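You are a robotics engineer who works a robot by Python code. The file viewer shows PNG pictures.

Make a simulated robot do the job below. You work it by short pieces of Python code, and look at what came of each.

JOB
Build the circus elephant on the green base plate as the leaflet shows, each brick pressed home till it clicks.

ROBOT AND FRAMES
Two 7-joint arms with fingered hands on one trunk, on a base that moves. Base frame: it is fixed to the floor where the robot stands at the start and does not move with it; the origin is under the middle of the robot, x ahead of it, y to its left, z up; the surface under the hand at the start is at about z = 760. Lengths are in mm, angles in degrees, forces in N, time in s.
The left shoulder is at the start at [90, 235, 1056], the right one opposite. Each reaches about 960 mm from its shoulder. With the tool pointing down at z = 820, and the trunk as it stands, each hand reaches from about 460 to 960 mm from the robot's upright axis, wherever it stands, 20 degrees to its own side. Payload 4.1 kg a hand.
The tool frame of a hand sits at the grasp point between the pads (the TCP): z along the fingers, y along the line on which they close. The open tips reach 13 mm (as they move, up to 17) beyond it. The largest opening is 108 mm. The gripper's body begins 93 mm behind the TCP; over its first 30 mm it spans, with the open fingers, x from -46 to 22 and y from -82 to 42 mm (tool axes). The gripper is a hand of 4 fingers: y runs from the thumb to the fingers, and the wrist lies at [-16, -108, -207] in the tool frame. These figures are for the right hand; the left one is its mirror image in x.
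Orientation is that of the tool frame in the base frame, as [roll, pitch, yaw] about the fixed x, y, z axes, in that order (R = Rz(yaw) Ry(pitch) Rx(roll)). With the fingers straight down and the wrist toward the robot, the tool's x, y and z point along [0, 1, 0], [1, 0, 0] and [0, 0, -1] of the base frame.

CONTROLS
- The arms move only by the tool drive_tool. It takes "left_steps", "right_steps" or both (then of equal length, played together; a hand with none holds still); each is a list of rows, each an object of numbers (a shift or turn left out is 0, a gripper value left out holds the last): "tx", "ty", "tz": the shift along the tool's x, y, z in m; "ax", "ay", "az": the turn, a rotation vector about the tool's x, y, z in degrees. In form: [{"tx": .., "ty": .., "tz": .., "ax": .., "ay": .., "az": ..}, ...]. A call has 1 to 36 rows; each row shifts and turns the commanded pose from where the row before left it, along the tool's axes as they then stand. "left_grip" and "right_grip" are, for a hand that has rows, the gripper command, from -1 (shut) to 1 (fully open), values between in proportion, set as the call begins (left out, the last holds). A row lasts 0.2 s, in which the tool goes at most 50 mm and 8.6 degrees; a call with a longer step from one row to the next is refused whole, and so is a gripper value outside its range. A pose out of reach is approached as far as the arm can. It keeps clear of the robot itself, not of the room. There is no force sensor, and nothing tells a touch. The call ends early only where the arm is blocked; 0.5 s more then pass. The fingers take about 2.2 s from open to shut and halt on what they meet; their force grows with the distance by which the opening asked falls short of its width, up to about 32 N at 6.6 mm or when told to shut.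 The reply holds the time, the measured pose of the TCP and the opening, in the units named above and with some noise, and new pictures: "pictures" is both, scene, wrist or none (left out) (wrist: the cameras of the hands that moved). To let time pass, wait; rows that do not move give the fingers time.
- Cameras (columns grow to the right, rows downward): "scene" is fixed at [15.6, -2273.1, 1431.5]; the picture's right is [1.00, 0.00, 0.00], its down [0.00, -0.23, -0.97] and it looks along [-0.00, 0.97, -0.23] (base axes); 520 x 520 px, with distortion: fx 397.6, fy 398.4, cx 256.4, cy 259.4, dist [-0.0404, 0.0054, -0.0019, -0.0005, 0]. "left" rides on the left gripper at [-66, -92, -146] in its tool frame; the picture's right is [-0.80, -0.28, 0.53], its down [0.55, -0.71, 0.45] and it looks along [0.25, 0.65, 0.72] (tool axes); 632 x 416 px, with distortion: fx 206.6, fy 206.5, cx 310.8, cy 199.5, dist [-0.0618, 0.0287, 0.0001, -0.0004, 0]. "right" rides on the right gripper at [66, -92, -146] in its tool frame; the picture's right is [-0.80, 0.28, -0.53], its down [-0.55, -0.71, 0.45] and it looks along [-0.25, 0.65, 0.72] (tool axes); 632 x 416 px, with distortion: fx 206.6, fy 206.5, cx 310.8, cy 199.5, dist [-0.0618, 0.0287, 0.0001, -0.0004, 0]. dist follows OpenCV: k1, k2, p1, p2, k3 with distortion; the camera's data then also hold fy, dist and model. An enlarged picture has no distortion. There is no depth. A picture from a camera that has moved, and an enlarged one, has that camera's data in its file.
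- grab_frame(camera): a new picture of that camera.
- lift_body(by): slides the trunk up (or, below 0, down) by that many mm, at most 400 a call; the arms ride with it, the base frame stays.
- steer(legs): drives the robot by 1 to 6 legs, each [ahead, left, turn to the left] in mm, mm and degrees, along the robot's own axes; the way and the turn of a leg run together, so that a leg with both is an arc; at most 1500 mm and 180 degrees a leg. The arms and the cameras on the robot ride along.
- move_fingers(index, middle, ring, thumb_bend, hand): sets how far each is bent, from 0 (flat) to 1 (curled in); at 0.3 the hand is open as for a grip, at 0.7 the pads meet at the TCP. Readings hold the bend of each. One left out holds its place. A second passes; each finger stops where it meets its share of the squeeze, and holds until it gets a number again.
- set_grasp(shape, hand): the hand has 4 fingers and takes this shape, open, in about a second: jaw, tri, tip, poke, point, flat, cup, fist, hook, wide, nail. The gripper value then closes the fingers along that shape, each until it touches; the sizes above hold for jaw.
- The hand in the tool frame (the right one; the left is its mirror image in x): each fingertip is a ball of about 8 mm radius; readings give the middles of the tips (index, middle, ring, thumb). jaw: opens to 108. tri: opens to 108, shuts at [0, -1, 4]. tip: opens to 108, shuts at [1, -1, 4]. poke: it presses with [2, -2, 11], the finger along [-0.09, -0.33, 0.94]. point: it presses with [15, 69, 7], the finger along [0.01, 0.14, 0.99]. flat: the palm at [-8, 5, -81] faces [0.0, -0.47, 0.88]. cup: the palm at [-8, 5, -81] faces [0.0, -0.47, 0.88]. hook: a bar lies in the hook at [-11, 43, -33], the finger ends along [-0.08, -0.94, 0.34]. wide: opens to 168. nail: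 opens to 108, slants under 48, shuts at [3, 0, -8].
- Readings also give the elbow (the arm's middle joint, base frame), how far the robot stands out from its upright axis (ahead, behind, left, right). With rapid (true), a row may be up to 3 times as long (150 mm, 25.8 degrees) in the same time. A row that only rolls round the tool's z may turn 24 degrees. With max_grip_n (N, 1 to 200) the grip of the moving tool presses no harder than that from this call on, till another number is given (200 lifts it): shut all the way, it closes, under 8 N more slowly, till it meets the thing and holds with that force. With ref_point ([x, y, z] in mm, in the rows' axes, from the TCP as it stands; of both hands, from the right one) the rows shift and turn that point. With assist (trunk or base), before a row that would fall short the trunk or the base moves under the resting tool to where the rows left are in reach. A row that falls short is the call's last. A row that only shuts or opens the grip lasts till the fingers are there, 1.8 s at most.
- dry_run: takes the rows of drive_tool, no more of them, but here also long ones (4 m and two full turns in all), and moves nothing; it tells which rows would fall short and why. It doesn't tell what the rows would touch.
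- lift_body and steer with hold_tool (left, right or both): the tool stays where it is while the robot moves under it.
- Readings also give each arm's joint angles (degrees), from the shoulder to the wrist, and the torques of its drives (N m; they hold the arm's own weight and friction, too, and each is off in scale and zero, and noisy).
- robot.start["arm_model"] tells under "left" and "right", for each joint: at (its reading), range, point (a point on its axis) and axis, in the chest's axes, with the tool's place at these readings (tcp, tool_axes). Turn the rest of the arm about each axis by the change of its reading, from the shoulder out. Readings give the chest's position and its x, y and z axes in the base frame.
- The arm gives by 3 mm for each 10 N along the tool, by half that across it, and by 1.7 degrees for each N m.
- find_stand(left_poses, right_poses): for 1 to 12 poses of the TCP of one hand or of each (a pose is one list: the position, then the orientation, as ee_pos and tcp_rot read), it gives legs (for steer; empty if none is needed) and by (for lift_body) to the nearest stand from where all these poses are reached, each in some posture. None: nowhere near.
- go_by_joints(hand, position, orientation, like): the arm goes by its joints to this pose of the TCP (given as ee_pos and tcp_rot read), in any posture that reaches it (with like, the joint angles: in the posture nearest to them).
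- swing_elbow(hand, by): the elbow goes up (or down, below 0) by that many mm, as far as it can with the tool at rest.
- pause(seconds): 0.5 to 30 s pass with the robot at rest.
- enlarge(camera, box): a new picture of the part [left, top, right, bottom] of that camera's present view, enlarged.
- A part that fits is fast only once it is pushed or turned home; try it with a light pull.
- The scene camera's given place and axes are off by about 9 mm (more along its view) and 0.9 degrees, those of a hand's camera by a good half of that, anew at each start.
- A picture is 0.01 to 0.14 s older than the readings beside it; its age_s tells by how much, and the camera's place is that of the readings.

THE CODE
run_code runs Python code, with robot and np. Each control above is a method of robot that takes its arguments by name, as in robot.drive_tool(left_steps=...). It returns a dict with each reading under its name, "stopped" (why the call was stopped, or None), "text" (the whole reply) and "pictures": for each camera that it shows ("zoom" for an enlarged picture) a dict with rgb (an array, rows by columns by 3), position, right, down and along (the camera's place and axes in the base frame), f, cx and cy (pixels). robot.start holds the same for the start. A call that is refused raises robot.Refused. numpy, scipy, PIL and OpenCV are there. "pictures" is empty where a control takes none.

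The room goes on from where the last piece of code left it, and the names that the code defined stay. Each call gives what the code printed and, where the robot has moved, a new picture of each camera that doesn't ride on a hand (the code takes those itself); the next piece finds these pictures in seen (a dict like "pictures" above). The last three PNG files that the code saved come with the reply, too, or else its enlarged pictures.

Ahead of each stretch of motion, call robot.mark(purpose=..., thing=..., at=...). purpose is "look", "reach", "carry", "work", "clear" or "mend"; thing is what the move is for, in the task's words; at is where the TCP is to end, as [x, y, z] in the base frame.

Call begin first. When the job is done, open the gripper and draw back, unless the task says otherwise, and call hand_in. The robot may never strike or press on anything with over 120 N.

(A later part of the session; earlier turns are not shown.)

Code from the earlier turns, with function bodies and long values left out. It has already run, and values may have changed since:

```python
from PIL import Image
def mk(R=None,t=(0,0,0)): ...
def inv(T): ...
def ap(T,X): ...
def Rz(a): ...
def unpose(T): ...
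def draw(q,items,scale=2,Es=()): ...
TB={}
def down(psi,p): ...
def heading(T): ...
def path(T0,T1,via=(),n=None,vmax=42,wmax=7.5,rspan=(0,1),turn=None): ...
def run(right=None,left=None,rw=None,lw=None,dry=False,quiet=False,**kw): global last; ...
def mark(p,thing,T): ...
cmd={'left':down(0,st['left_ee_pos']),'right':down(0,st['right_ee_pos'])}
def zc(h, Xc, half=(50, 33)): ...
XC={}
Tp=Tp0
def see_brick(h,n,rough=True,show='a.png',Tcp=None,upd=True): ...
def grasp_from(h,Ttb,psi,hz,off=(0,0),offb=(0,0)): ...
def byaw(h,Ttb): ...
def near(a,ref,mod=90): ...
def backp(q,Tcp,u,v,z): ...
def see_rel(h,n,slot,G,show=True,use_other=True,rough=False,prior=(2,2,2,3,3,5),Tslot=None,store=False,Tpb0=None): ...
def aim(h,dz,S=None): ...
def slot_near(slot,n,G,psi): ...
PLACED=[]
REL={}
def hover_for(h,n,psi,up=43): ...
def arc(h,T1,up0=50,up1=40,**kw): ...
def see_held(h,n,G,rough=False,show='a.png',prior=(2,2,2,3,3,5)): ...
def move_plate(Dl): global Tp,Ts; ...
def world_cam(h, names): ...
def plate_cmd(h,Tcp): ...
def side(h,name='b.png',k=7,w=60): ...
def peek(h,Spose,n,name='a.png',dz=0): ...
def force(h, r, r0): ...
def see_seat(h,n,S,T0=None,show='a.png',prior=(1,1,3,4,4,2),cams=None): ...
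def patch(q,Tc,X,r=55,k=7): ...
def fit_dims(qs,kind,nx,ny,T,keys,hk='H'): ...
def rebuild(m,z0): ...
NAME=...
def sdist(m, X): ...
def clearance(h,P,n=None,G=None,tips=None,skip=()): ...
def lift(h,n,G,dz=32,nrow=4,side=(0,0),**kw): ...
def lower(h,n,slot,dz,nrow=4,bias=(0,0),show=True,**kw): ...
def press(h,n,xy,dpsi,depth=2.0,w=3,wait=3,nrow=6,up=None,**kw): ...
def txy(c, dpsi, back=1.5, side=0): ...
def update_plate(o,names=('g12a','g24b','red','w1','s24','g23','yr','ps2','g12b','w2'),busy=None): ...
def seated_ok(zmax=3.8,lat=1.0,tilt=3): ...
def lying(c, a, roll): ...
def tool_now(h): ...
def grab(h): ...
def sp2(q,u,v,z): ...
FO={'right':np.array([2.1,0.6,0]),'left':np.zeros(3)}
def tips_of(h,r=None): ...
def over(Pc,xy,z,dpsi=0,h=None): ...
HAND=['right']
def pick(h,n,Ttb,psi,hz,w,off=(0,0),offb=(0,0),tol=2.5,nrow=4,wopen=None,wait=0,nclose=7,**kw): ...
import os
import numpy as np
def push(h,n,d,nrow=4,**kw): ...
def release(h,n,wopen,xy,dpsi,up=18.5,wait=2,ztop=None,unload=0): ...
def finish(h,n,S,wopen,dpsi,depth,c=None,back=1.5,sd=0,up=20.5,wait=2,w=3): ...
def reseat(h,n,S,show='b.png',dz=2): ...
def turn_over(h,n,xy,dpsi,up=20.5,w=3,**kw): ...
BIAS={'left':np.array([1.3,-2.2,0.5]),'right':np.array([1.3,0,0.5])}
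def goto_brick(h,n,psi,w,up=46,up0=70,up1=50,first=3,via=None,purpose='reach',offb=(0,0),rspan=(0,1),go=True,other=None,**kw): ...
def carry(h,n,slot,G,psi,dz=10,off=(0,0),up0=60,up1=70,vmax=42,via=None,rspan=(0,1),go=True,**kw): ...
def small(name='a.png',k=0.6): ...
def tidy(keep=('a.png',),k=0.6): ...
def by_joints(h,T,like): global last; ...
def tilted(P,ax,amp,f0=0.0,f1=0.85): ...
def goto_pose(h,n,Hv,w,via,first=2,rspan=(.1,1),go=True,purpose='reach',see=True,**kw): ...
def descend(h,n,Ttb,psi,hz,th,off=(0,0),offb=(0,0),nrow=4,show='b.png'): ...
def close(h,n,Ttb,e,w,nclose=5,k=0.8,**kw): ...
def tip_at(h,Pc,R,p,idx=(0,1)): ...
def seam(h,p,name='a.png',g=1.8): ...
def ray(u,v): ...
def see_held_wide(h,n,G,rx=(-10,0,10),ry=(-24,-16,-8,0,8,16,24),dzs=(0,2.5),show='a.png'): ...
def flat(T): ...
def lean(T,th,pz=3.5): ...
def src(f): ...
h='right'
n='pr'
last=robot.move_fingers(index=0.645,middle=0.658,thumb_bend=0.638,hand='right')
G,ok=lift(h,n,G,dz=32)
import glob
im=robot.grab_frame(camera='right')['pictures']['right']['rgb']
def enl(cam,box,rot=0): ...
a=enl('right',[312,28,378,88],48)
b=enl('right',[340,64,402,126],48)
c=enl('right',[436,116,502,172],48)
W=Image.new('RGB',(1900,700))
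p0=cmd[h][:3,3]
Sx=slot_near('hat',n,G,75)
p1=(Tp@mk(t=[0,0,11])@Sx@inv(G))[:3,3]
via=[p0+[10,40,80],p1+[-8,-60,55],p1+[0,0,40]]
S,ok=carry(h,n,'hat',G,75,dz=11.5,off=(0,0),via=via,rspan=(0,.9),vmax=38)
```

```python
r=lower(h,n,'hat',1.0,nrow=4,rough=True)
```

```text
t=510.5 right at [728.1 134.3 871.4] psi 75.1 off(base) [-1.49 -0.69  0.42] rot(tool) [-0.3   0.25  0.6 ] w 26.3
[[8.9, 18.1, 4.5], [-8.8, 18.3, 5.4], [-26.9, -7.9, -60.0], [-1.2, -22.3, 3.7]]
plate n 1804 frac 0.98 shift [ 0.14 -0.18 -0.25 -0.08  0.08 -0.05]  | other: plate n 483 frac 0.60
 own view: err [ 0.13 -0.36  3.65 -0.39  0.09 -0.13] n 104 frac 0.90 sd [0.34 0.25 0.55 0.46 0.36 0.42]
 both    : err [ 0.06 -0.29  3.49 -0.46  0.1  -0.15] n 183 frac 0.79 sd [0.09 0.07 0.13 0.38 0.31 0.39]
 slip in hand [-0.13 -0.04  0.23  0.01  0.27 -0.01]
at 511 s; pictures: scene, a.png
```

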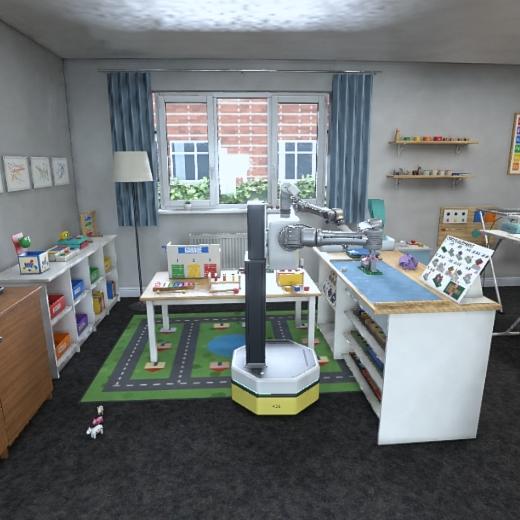

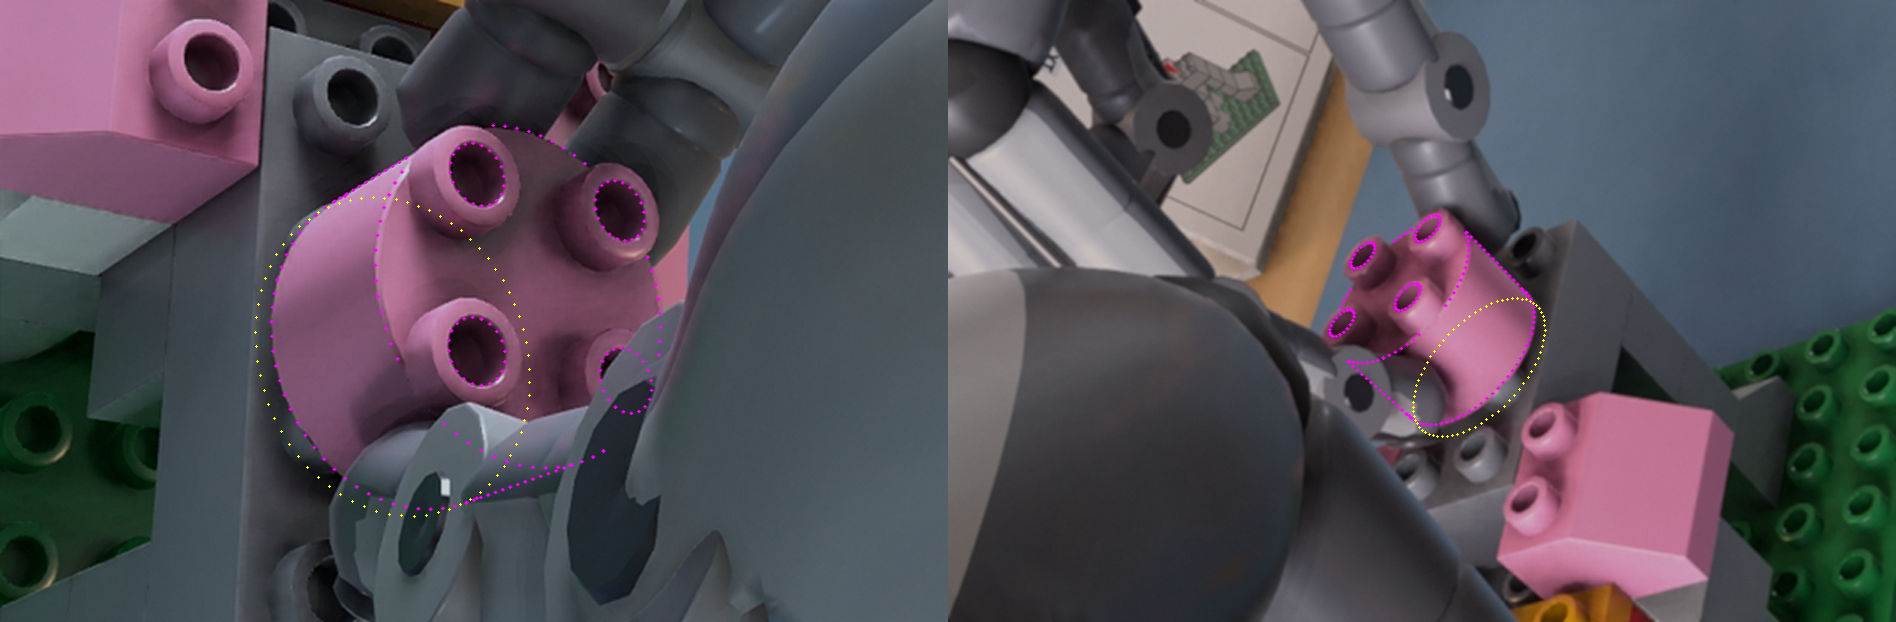

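```python
Pc=tool_now(h)@XC[h]@REL['Tc'];zt=S[2,3]+19.2+4.2;xy=txy(S[:3,3],90,1.0,0);print(xy,zt)
A=over(Pc,xy,zt+21.5,90,h);A1=over(Pc,xy,zt-3.5,90,h);p0=cmd[h][:3,3]
P=[cmd[h]]*2+path(cmd[h],A,[np.r_[p0[:2],A[2,3]]]*3,n=6,rspan=(.35,1))
print([ (round(T[2,3]-p0[2],1),round(heading(T),1)) for T in P])
t=run(right=P+path(A,A1,n=5),dry=True);print(t)
```

```text
[33. -0.] 106.0
[(np.float64(0.0), np.float64(75.7)), (np.float64(0.0), np.float64(75.7)), (np.float64(9.4), np.float64(76.1)), (np.float64(12.7), np.float64(80.2)), (np.float64(16.8), np.float64(85.2)), (np.float64(20.9), np.float64(90.3)), (np.float64(23.6), np.float64(94.3)), (np.float64(23.7), np.float64(96.4))]
every row is in reach
right fingertips at the last pose, as now bent (base frame): [[718.0, 149.0, 864.0], [736.0, 151.0, 863.0], [756.0, 127.0, 929.0], [732.0, 110.0, 865.0]]
at 511 s; pictures: scene
```

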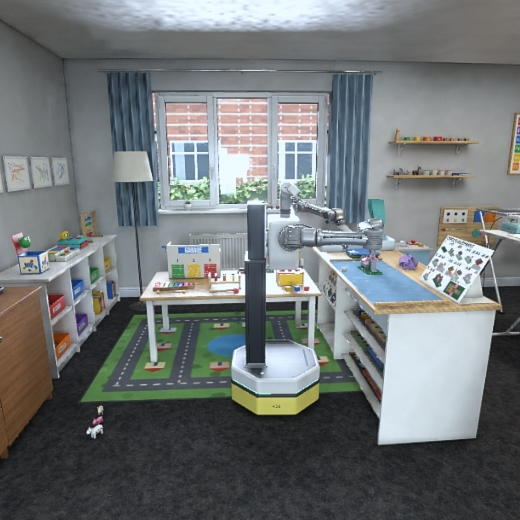

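```python
mark('work',NAME[n]+': press home',A)
run(right=P,rw=41,max_grip_n=30)
T=see_seat(h,n,S,mk(t=[0,0,3])@S,show='b.png');e=unpose(mk(t=-S[:3,3])@T@mk(S[:3,:3].T))
if e[2]<4.0 and np.hypot(e[0],e[1])<1.0 and np.hypot(e[3],e[4])<3.5:
    REL.update(Pc=plate_cmd(h,REL['Tc']),zt=zt)
    press(h,n,xy,90,depth=3.5,w=3,wait=3,max_grip_n=30)
    T=see_seat(h,n,S)
else: print('NOT PRESSED')
tidy(('a.png','b.png'),0.7)
```

```text
t=513.6 right at [729.4 133.  892. ] psi 95.9 off(base) [ 0.46  0.76 -2.66] rot(tool) [ 0.1  -0.1   0.47] w 40.2
  right plate n 1032 frac 0.95 shift [ 0.63 -0.63 -1.05 -0.02 -0.15 -0.18]
  left plate n 740 frac 0.62 shift [ 1.51  1.06 -0.84  0.04  0.05  0.02]
pr seat err [ 0.11 -0.18  3.44  0.16 -0.    0.14] n 212 frac 0.76 sd [0.07 0.08 0.12 0.37 0.31 0.36]
t=516.9 right at [727.2 133.9 885.2] psi 96.5 off(base) [-2.66  1.1  13.26] rot(tool) [-0.8  -0.3   0.24] w 2.9
[[8.3, 5.9, 3.3], [-9.6, 7.7, 2.9], [-26.4, -7.9, -59.6], [-0.2, -11.1, 3.8]] F [  3.68  -3.26 -29.16]
  right plate n 1051 frac 0.97 shift [ 1.15 -1.61  0.08 -0.07  0.03 -0.05]
  left plate n 720 frac 0.60 shift [ 1.43  1.22 -1.52  0.08  0.05 -0.02]
pr seat err [ 0.3  -0.24  0.49 -0.14 -0.08 -0.05] n 101 frac 0.73 sd [0.15 0.12 0.25 0.72 0.5  1.97]
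at 517 s; pictures: scene, a.png, b.png
```

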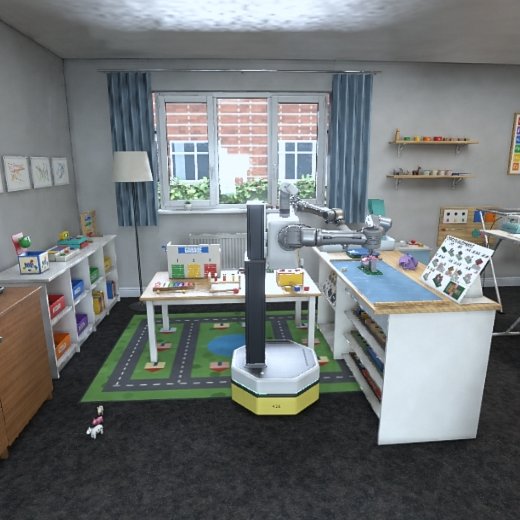

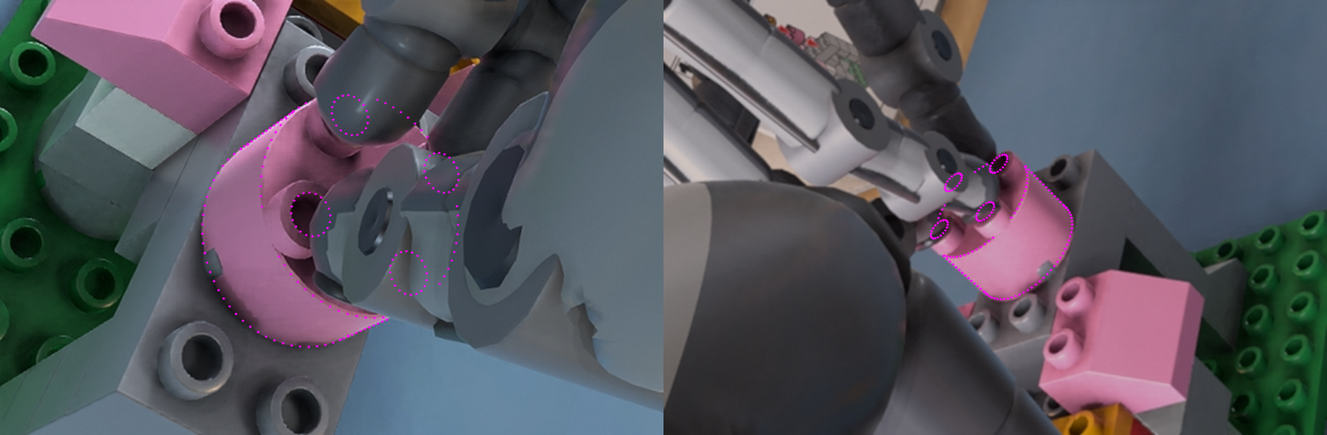

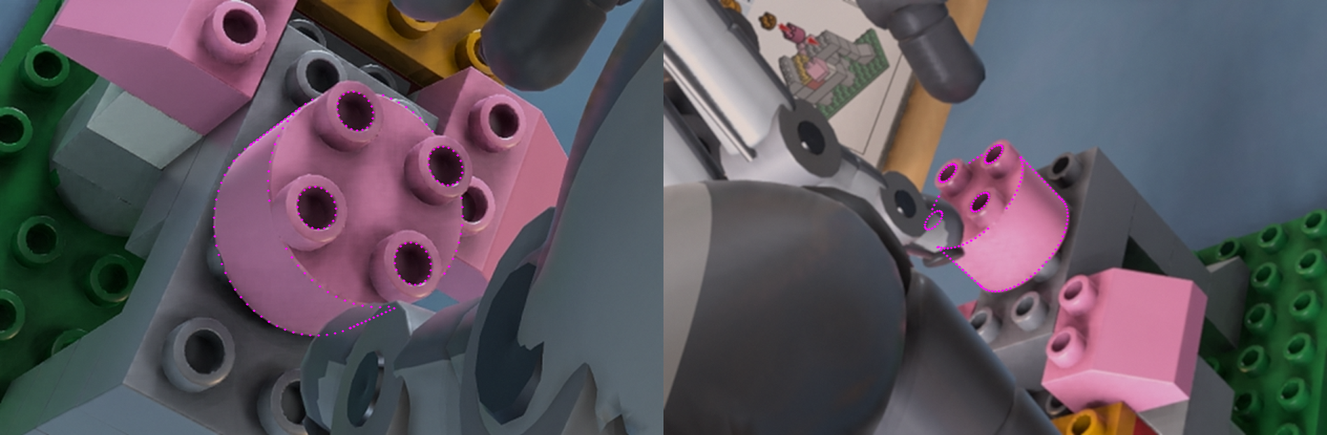

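```python
q=zc(h,ap(REL['Tc'],[45,-9,83]),(26,17));o='left';To=inv(tool_now(o)@XC[o])@Tp;q2=zc(o,ap(To,[24,-14,83]),(20,13))
q3=zc(h,ap(REL['Tc'],[56,-16,63]),(40,26))
W=np.hstack([np.clip(x['rgb'].astype(float)*g_,0,255).astype(np.uint8) for x,g_ in ((q,1.5),(q2,1.3),(q3,1.6))]);Image.fromarray(W).save('a.png');os.remove('b.png')
```

```text
at 517 s; pictures: a.png
```

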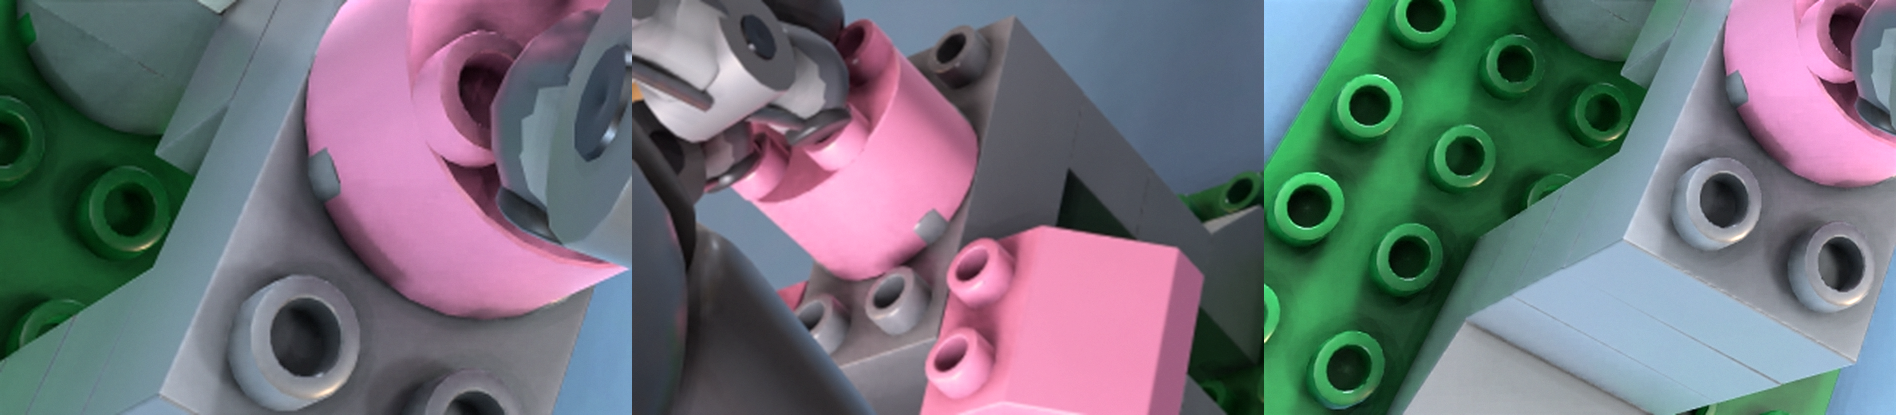

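```python
PLACED.append(n);TB[n]=S;move_plate(mk(t=[0.8,0,0]))
h='left';n='yr';HAND[0]=h
TY=Tp@TB[n];print(np.round(unpose(TY),1))
psiY=near(unpose(TY)[5]+45,-55,90);print(psiY)
HvL=down(psiY,TY[:3,3]+[0,0,42]+BIAS[h])@mk(t=-FO[h])
WR=down(58,[690,-110,915])
pr_=cmd['right'][:3,3];pl_=cmd['left'][:3,3]
PR=path(cmd['right'],WR,[pr_+[0,0,60],pr_+[0,0,60],pr_+[0,-10,70]],rspan=(.3,1));N=len(PR)
PL=path(cmd['left'],HvL,[HvL[:3,3]+[0,10,55]],n=N)
t=run(right=PR,left=PL,dry=True);print(N,t);print(clearance('right',PR));print(clearance('left',PL))
print(np.round(np.array([T[:3,3] for T in PR]),0))
print(run(left=PL+path(HvL,mk(t=[0,0,-29])@HvL,n=3),dry=True).split('\n')[0])
```

```text
plate moved [0.8 0.  0.  0.  0.  0. ] ; from its start [  8.91 -24.06] 1.1 deg
[563.8 168.  767.5   0.1   0.  -20. ]
-64.99436502549466
10 left hand would fall short: row 6, 7 (row 6: joint 4, 6 at its end (1 is at the shoulder); short by 20.0 mm and 1.0 degrees; another posture of the arm reaches the last pose; with assist the robot looks for a place from which the rows are in reach)
left fingertips at the last pose, as now bent (base frame): [[568.0, 161.0, 806.0], [572.0, 177.0, 861.0], [586.0, 188.0, 870.0], [560.0, 178.0, 807.0]]
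right fingertips at the last pose, as now bent (base frame): [[684.0, -100.0, 911.0], [701.0, -109.0, 911.0], [706.0, -131.0, 973.0], [682.0, -119.0, 910.0]]
tip-pr:-8 tip-pr:12 - - - - - - - -
- - - - - - - - - tip-yr:20
[[ 730.  133.  886.]
 [ 730.  131.  915.]
 [ 725.  102.  931.]
 [ 720.   67.  931.]
 [ 714.   33.  929.]
 [ 708.   -1.  926.]
 [ 703.  -35.  923.]
 [ 697.  -69.  920.]
 [ 692.  -96.  917.]
 [ 690. -110.  915.]]
left hand would fall short: row 6, 7 (row 6: joint 4, 6 at its end (1 is at the shoulder); short by 20.0 mm and 1.0 degrees; another posture of the arm reaches the last pose; with assist the robot looks for a place from which the rows are in reach)
at 517 s; pictures: scene
```

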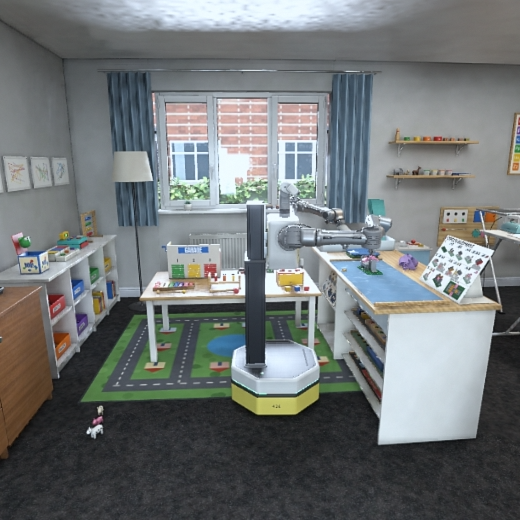

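```python
h='right';HAND[0]=h
psiY=near(unpose(TY)[5]+45,30,90);print(psiY)
HvR=down(psiY,TY[:3,3]+[0,0,44]+BIAS[h])@mk(t=-FO[h])
WL=down(-30,[650,410,915])
PR=path(cmd['right'],HvR,[pr_+[0,0,60],pr_+[0,0,60],pr_+[-90,15,70],HvR[:3,3]+[0,0,80]],rspan=(.15,1));N=len(PR)
PL=path(cmd['left'],WL,n=N)
t=run(right=PR,left=PL,dry=True);print(N,t);print(clearance('right',PR));print(clearance('left',PL))
print(np.round(np.array([np.r_[T[:3,3],heading(T)] for T in PR]),0))
Gd=mk(t=[0,0,-31])@HvR;Pl=down(51.4,ap(Tp,[32,0,101.8+14]));P2=path(HvR,Gd,n=1)+path(Gd,Pl,[Gd[:3,3]+[0,0,110],Pl[:3,3]+[0,0,50]])
print(len(PR+P2),run(right=PR+P2,dry=True).split('\n')[0])
```

```text
25.005634974505337
13 every row is in reach
left fingertips at the last pose, as now bent (base frame): [[658.0, 408.0, 912.0], [652.0, 423.0, 967.0], [657.0, 440.0, 976.0], [641.0, 417.0, 913.0]]
right fingertips at the last pose, as now bent (base frame): [[567.0, 177.0, 808.0], [577.0, 161.0, 808.0], [569.0, 138.0, 870.0], [555.0, 162.0, 807.0]]
tip-pr:-7 tip-pr:12 - - - - - - - - - - tip-yr:23
- - - - - - - - - - - - -
[[730. 133. 887.  97.]
 [723. 134. 914.  96.]
 [704. 137. 924.  89.]
 [683. 141. 925.  82.]
 [661. 146. 921.  75.]
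 [641. 150. 914.  68.]
 [622. 154. 904.  61.]
 [604. 157. 892.  54.]
 [589. 161. 877.  47.]
 [577. 163. 858.  40.]
 [569. 165. 838.  33.]
 [566. 166. 821.  28.]
 [565. 166. 812.  25.]]
22 every row is in reach
at 517 s; pictures: scene
```

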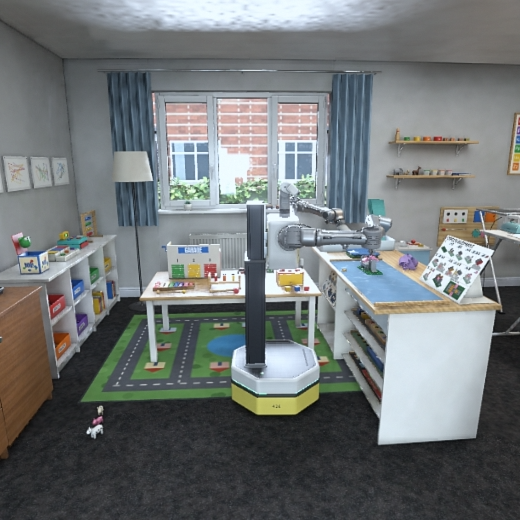

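```python
mark('reach',NAME[n],HvR)
run(right=PR,left=PL,lw=108,rw=60,max_grip_n=30)
last=robot.set_grasp(shape='tip',hand='right');print(last['right_fingertips'],last['right_bend'],last['right_elbow'],last['right_joint angles'],last['left_elbow'],last['left_joint angles'])
Ttb=see_brick(h,n);print('brick in tool',unpose(Ttb),byaw(h,Ttb))
Image.fromarray(robot.grab_frame(camera='right')['pictures']['right']['rgb']).resize((1264,832)).save('b.png')
```

```text
t=520.0 right at [565.  165.8 812.1] psi 24.7 off(base) [-0.43  0.    0.1 ] rot(tool) [-0.3   0.1   0.31] w 58.7
t=520.0 left at [650.6 414.1 916.4] psi -30.2 off(base) [0.6 4.1 1.4] rot(tool) [-0.   0.2  0.2] w 105.6
[[1.2, 60.7, 3.1], [-9.5, -5.4, -46.6], [-26.4, -7.9, -59.6], [-7.3, -60.8, 2.4]] [0.31, 0.91, 0.95, 0.33] [592.6, -206.5, 1024.0] [85.5, 16.3, -84.7, 124.6, 42.9, -91.0, 102.3] [241.2, 602.6, 1159.5] [44.6, 106.5, -43.7, 126.2, 99.4, -43.8, 7.8]
yr n 168 rms 0.36 frac 0.97 vs predicted [-1.17 -0.07  0.21 -0.02  0.02  0.31] sd [0.26 0.07 0.47 0.19 0.19 0.39]
brick in tool [  3.65  -0.52  43.59 179.83  -0.27 134.45] -19.448742582390985
at 522 s; pictures: scene, a.png, b.png
```

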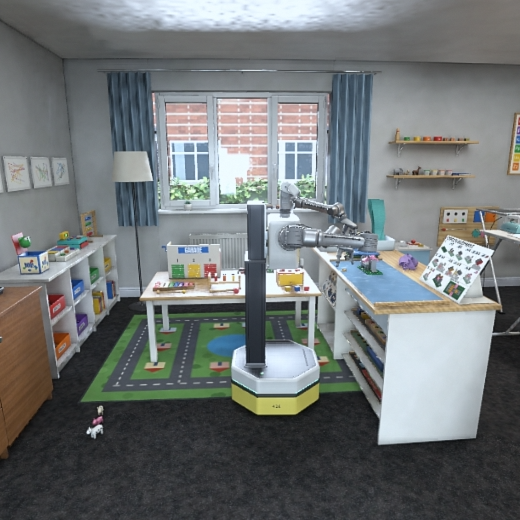

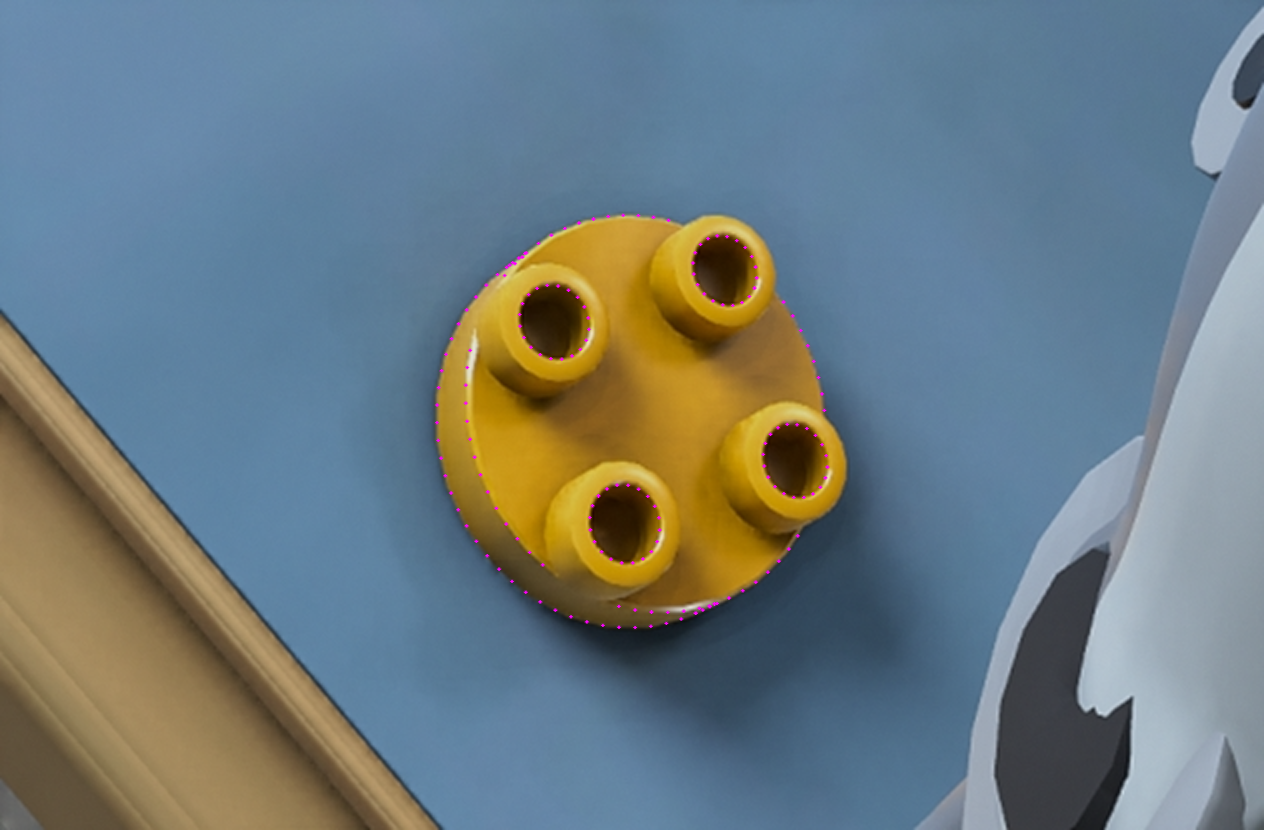

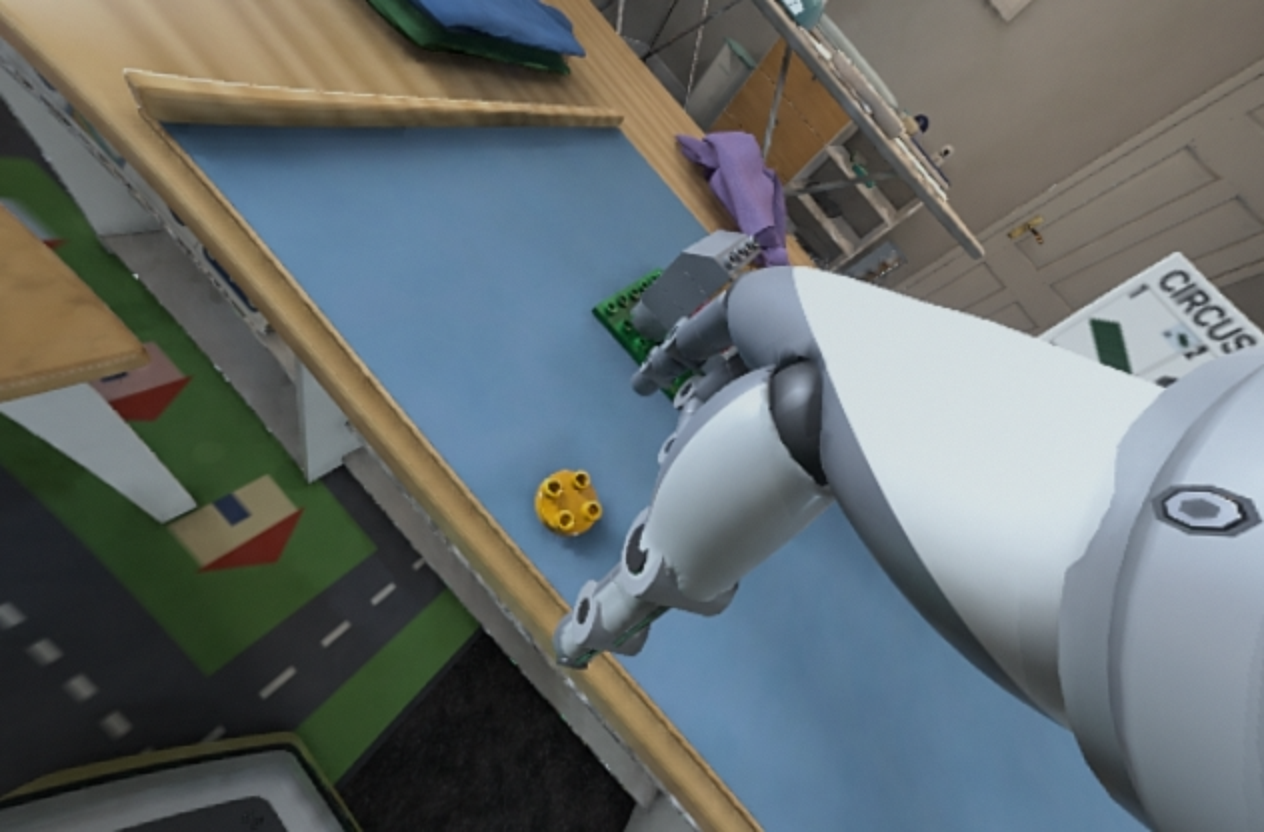

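```python
psi=near(byaw(h,Ttb)+45,25,90)+1.5;print(psi)
Gp=lean(grasp_from(h,Ttb,psi,14.2,off=(0.3,1.4)),-1.0);TB[n]=flat(inv(Tp)@tool_now(h)@Ttb);want=inv(Gp)@cmd[h]@Ttb;print(unpose(want))
p0=cmd[h][:3,3];Mid=Gp.copy();Mid[2,3]+=14
P=path(cmd[h],Mid,n=5)+path(Mid,Gp,n=3);t=run(right=P,dry=True).split('\n')[0];print(t)
if t.startswith('every'):
    mark('reach',NAME[n],Gp);run(right=P,rw=41,max_grip_n=30)
    Ttb=see_brick(h,n,show='a.png');e=Ttb[:3,3]-want[:3,3];print('off',e,unpose(Ttb),last['right_fingertips'])
    print('tips in brick (diag frame)',ap(mk(Rz(45))@inv(Ttb),tips_of(h))[[0,3]].round(1).tolist())
tidy(('a.png',),1.0)
```

```text
27.051257417609015
[  1.8   -0.99  14.18 179.1   -0.95 136.51]
every row is in reach
t=526.6 right at [564.6 168.3 781.2] psi 26.7 off(base) [-0.29  0.68 -1.41] rot(tool) [-0.    0.19  0.35] w 38.8
yr n 137 rms 0.39 frac 0.95 vs predicted [ 0.22  1.15 -0.26 -0.02  0.02 -0.21] sd [0.3  0.1  0.44 0.19 0.19 0.35]
off [-0.56  0.27 -1.04] [  1.24  -0.72  13.15 179.13  -0.44 136.62] [[0.4, 29.9, 5.1], [-8.9, -3.6, -50.5], [-26.5, -8.3, -59.9], [-2.4, -28.5, 2.4]]
tips in brick (diag frame) [[-2.1, 31.0, 8.6], [2.4, -27.3, 10.3]]
at 527 s; pictures: scene, a.png
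```

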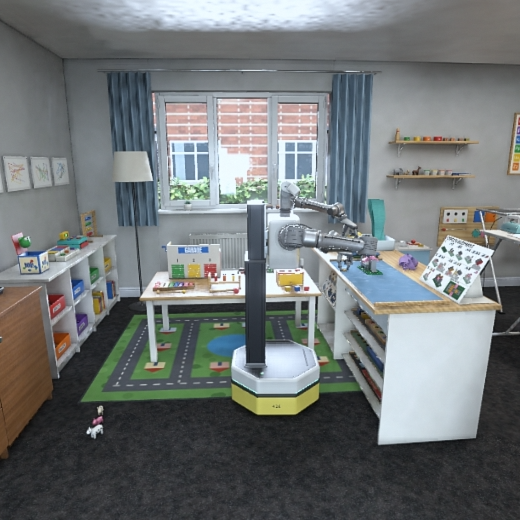

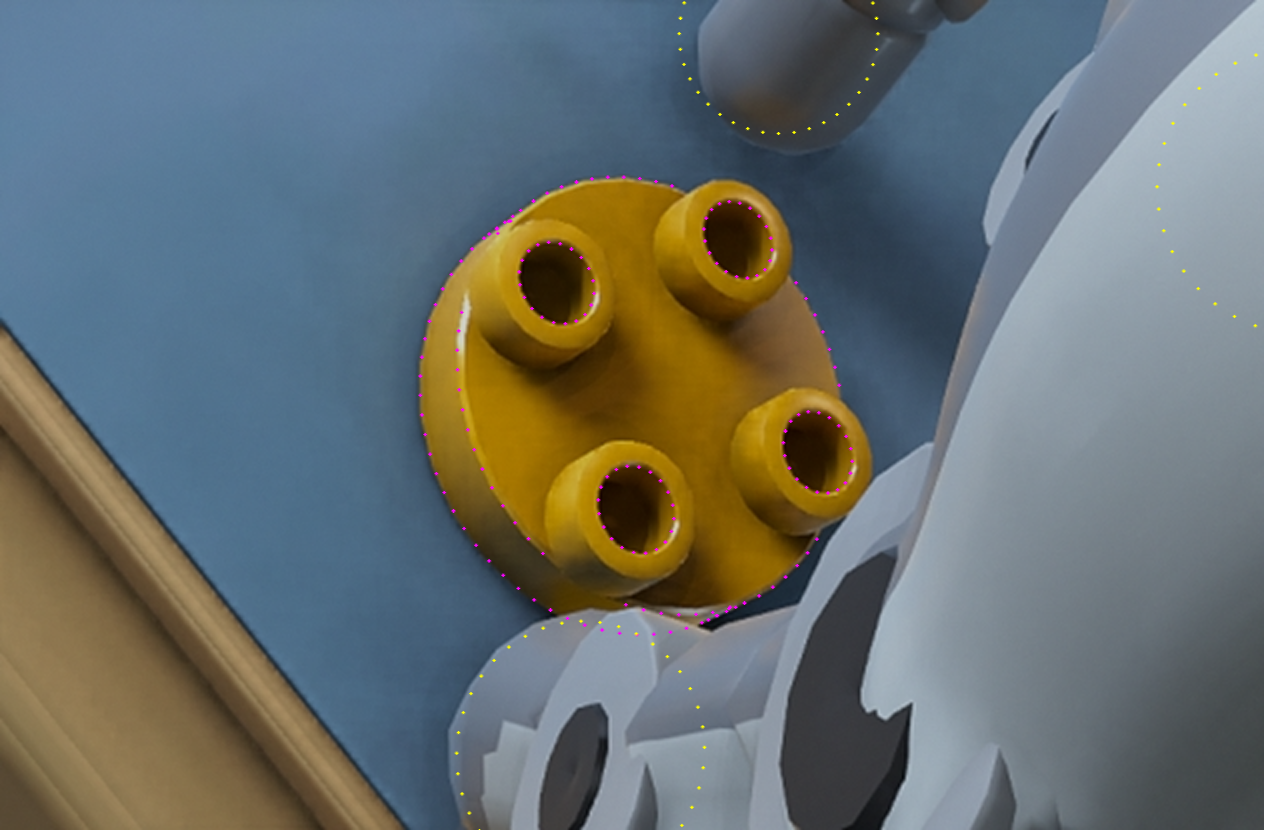

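```python
X=inv(XC[h]);tp=tips_of(h)
q=zc(h,ap(X,tp[0]),(26,17));q2=zc(h,ap(X,tp[3]),(26,17));print({k:(v if np.size(v)<10 else '..') for k,v in q.items() if k!='rgb'})
def circ(q,c,r=7.5):
    im=np.clip(q['rgb'].astype(float)*1.5,0,255).astype(np.uint8).copy()
    return im
Image.fromarray(np.hstack([circ(q,0),circ(q2,0)])).save('a.png')
print(ap(X,tp[0]),ap(X,tp[3]))
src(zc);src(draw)
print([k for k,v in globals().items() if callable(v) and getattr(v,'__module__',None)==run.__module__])
```

```text
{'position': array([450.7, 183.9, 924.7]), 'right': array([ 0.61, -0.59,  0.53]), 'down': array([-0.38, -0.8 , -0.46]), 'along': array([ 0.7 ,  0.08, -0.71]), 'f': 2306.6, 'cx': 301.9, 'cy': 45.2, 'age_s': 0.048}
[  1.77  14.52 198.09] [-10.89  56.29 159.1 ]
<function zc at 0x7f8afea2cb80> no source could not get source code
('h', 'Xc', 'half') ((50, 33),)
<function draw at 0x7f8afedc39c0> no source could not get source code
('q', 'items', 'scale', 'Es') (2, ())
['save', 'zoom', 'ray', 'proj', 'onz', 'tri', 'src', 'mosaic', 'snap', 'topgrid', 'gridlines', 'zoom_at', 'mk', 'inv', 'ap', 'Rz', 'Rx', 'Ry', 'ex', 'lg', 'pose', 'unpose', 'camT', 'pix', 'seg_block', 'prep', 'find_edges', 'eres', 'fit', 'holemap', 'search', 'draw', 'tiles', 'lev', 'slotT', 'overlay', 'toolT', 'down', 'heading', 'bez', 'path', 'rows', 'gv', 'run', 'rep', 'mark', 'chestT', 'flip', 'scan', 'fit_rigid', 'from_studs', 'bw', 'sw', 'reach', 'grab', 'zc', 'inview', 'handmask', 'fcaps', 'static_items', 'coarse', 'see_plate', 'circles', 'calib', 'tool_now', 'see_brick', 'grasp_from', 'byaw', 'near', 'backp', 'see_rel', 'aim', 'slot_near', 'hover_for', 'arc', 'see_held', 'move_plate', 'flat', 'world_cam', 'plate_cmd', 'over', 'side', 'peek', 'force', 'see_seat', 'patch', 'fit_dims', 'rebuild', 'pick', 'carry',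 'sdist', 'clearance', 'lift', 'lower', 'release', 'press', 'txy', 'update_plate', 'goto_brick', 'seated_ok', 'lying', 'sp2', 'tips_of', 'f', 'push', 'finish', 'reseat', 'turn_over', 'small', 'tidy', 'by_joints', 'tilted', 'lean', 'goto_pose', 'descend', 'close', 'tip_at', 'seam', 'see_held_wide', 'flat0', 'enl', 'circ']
at 527 s; pictures: a.png
```

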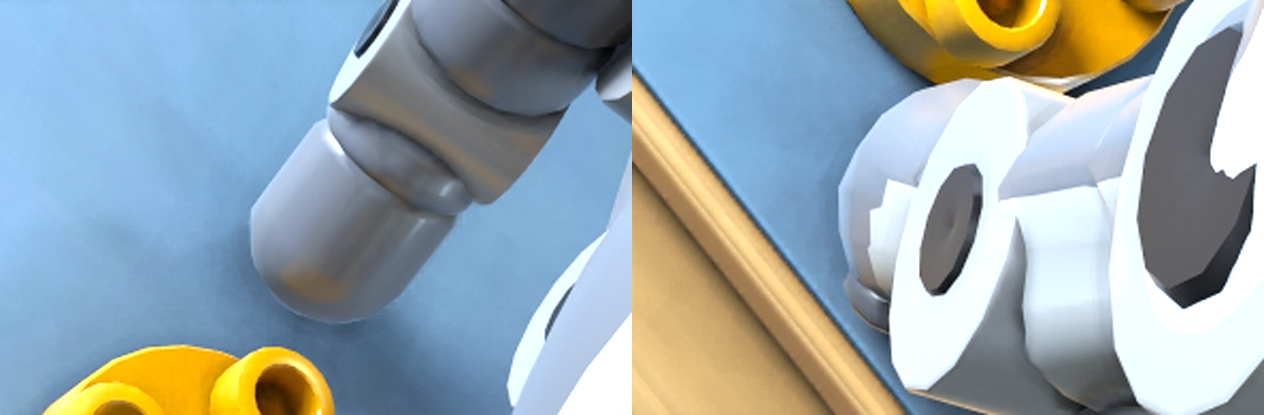

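```python
c=mk(Rz(1.5),[0,-0.3,-0.3]);A=cmd[h]@c;print(heading(cmd[h]),heading(A));Ttb=inv(c)@Ttb;print(unpose(Ttb))
run(right=[A]*6,rw=22,max_grip_n=6);print(last['right_fingertips'],last['right_bend'])
G,inf=see_held(h,n,Ttb,rough=True,prior=(4,4,1.5,5,5,8))
print('tips in brick (diag frame)',ap(mk(Rz(45))@inv(G),tips_of(h))[[0,3]].round(1).tolist())
```

```text
27.051257417609026 25.551029029956688
[  1.23  -0.45  13.45 179.13  -0.44 135.12]
t=528.3 right at [565.5 167.5 782.1] psi 25.2 off(base) [ 0.88  0.02 -0.8 ] rot(tool) [-0.    0.17  0.35] w 26.6
[[0.2, 20.8, 4.9], [-9.3, -3.9, -60.5], [-27.6, -7.7, -67.7], [-1.7, -22.7, 2.7]] [0.6, 0.98, 1.0, 0.59]
yr in tool [  1.76  -0.46  14.34 178.65  -1.23 137.27] n 99 frac 0.94 slip [-0.37  0.39 -0.89 -0.45  0.83 -2.14]
tips in brick (diag frame) [[-1.4, 21.5, 10.1], [2.2, -21.9, 10.9]]
at 528 s; pictures: scene, a.png
```

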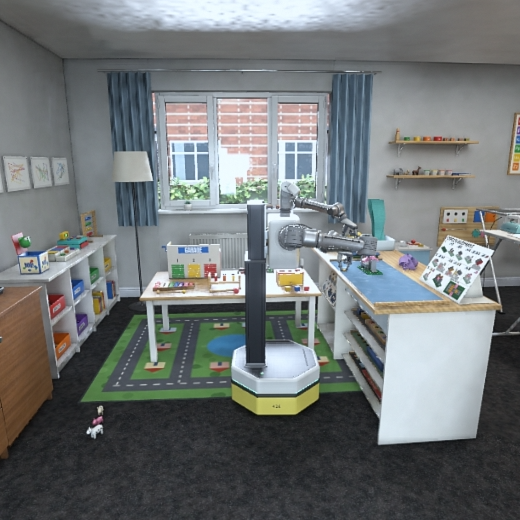

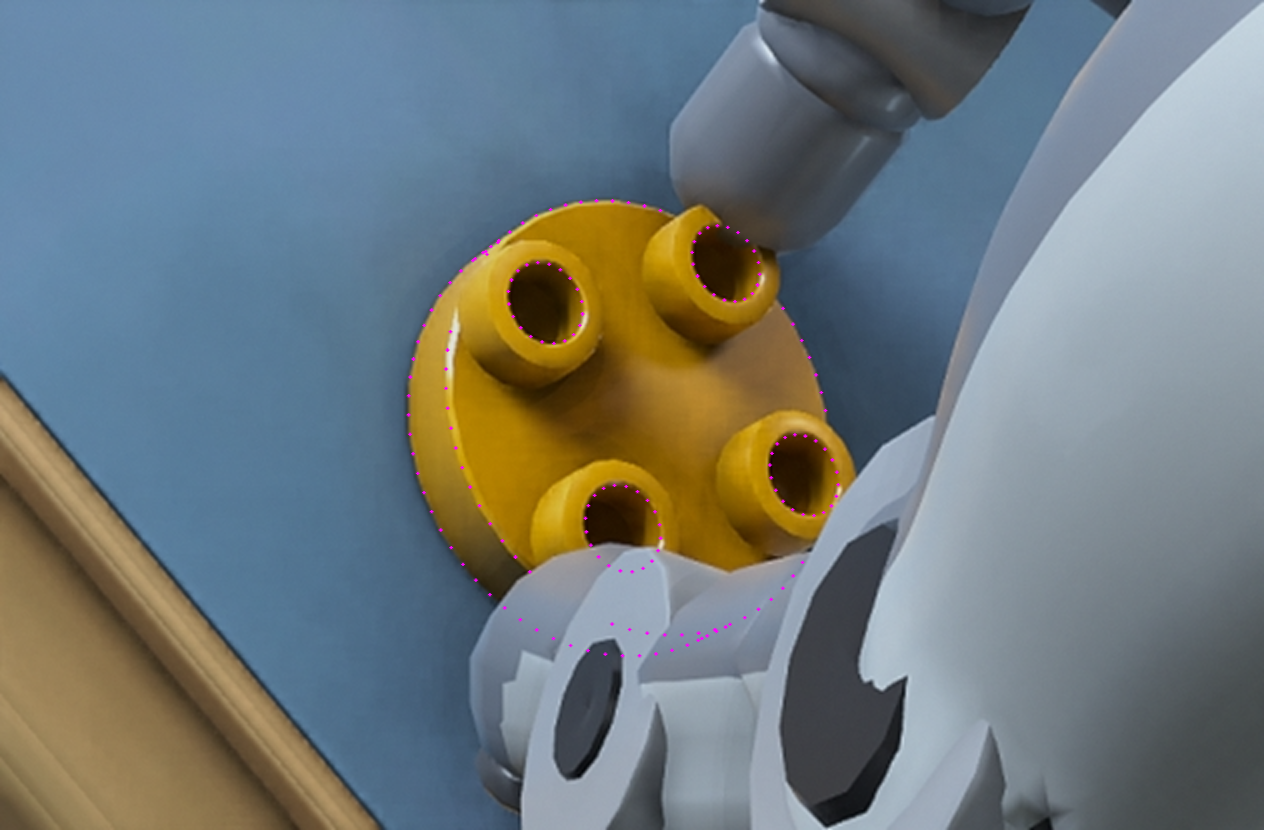

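```python
G,ok=lift(h,n,G,dz=24,nrow=4);print(ok,'tips in brick (diag frame)',ap(mk(Rz(45))@inv(G),tips_of(h))[[0,3]].round(1).tolist());tidy(('a.png',),0.7)
```

```text
t=529.6 right at [565.8 168.2 805.6] psi 25.2 off(base) [ 1.18  0.72 -1.3 ] rot(tool) [-0.    0.07  0.35] w 18.2
[[1.0, 16.7, 3.9], [-9.9, -4.8, -54.4], [-26.6, -8.6, -63.0], [-1.8, -18.2, 2.5]]
yr in tool [  2.22  -0.52  14.68 178.84  -1.9  137.08] n 12 frac 0.15 slip [-0.37  0.28 -0.34  0.19  0.66  0.2 ]
False tips in brick (diag frame) [[-1.6, 17.4, 11.4], [2.4, -17.5, 11.6]]
at 530 s; pictures: scene, a.png
```

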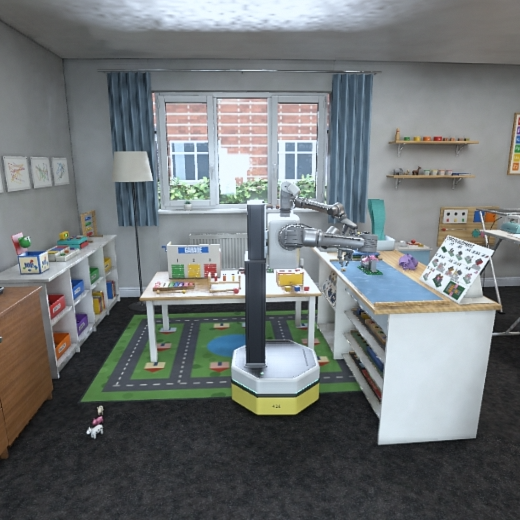

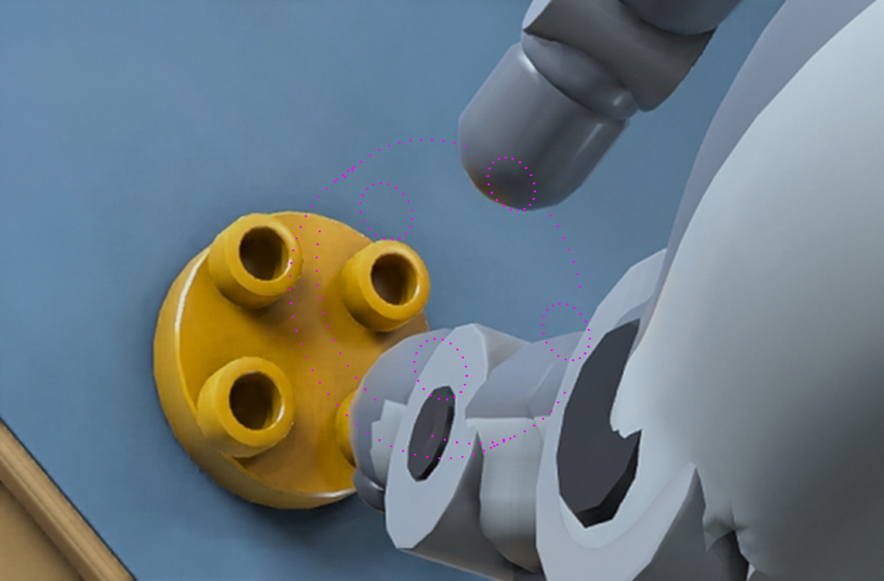

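```python
Ttb=see_brick(h,n,rough=True);print(unpose(Ttb),byaw(h,Ttb),unpose(tool_now(h)@Ttb))
p=robot.grab_frame(camera='right')['pictures']['right'];Image.fromarray(p['rgb']).resize((1264,832)).save('b.png')
q=robot.enlarge(camera='right',box=[170,200,320,340])['pictures']['zoom'];Image.fromarray(q['rgb']).resize((1264,830)).save('c.png')
print(np.round(unpose(Tp@TB[n]),1))
```

```text
yr n 41 rms 0.55 frac 0.34 vs predicted [-1.5  -1.33 -0.03  0.    0.   -1.41] sd [0.44 0.18 0.79 0.2  0.2  1.01]
[  1.81  -3.87  37.94 179.24  -0.62 136.26] -20.70921437564953 [560.8  167.55 767.47   0.05   0.03 -21.09]
[562.7 168.3 767.5   0.1   0.  -19.7]
at 530 s; pictures: a.png, b.png, c.png
```

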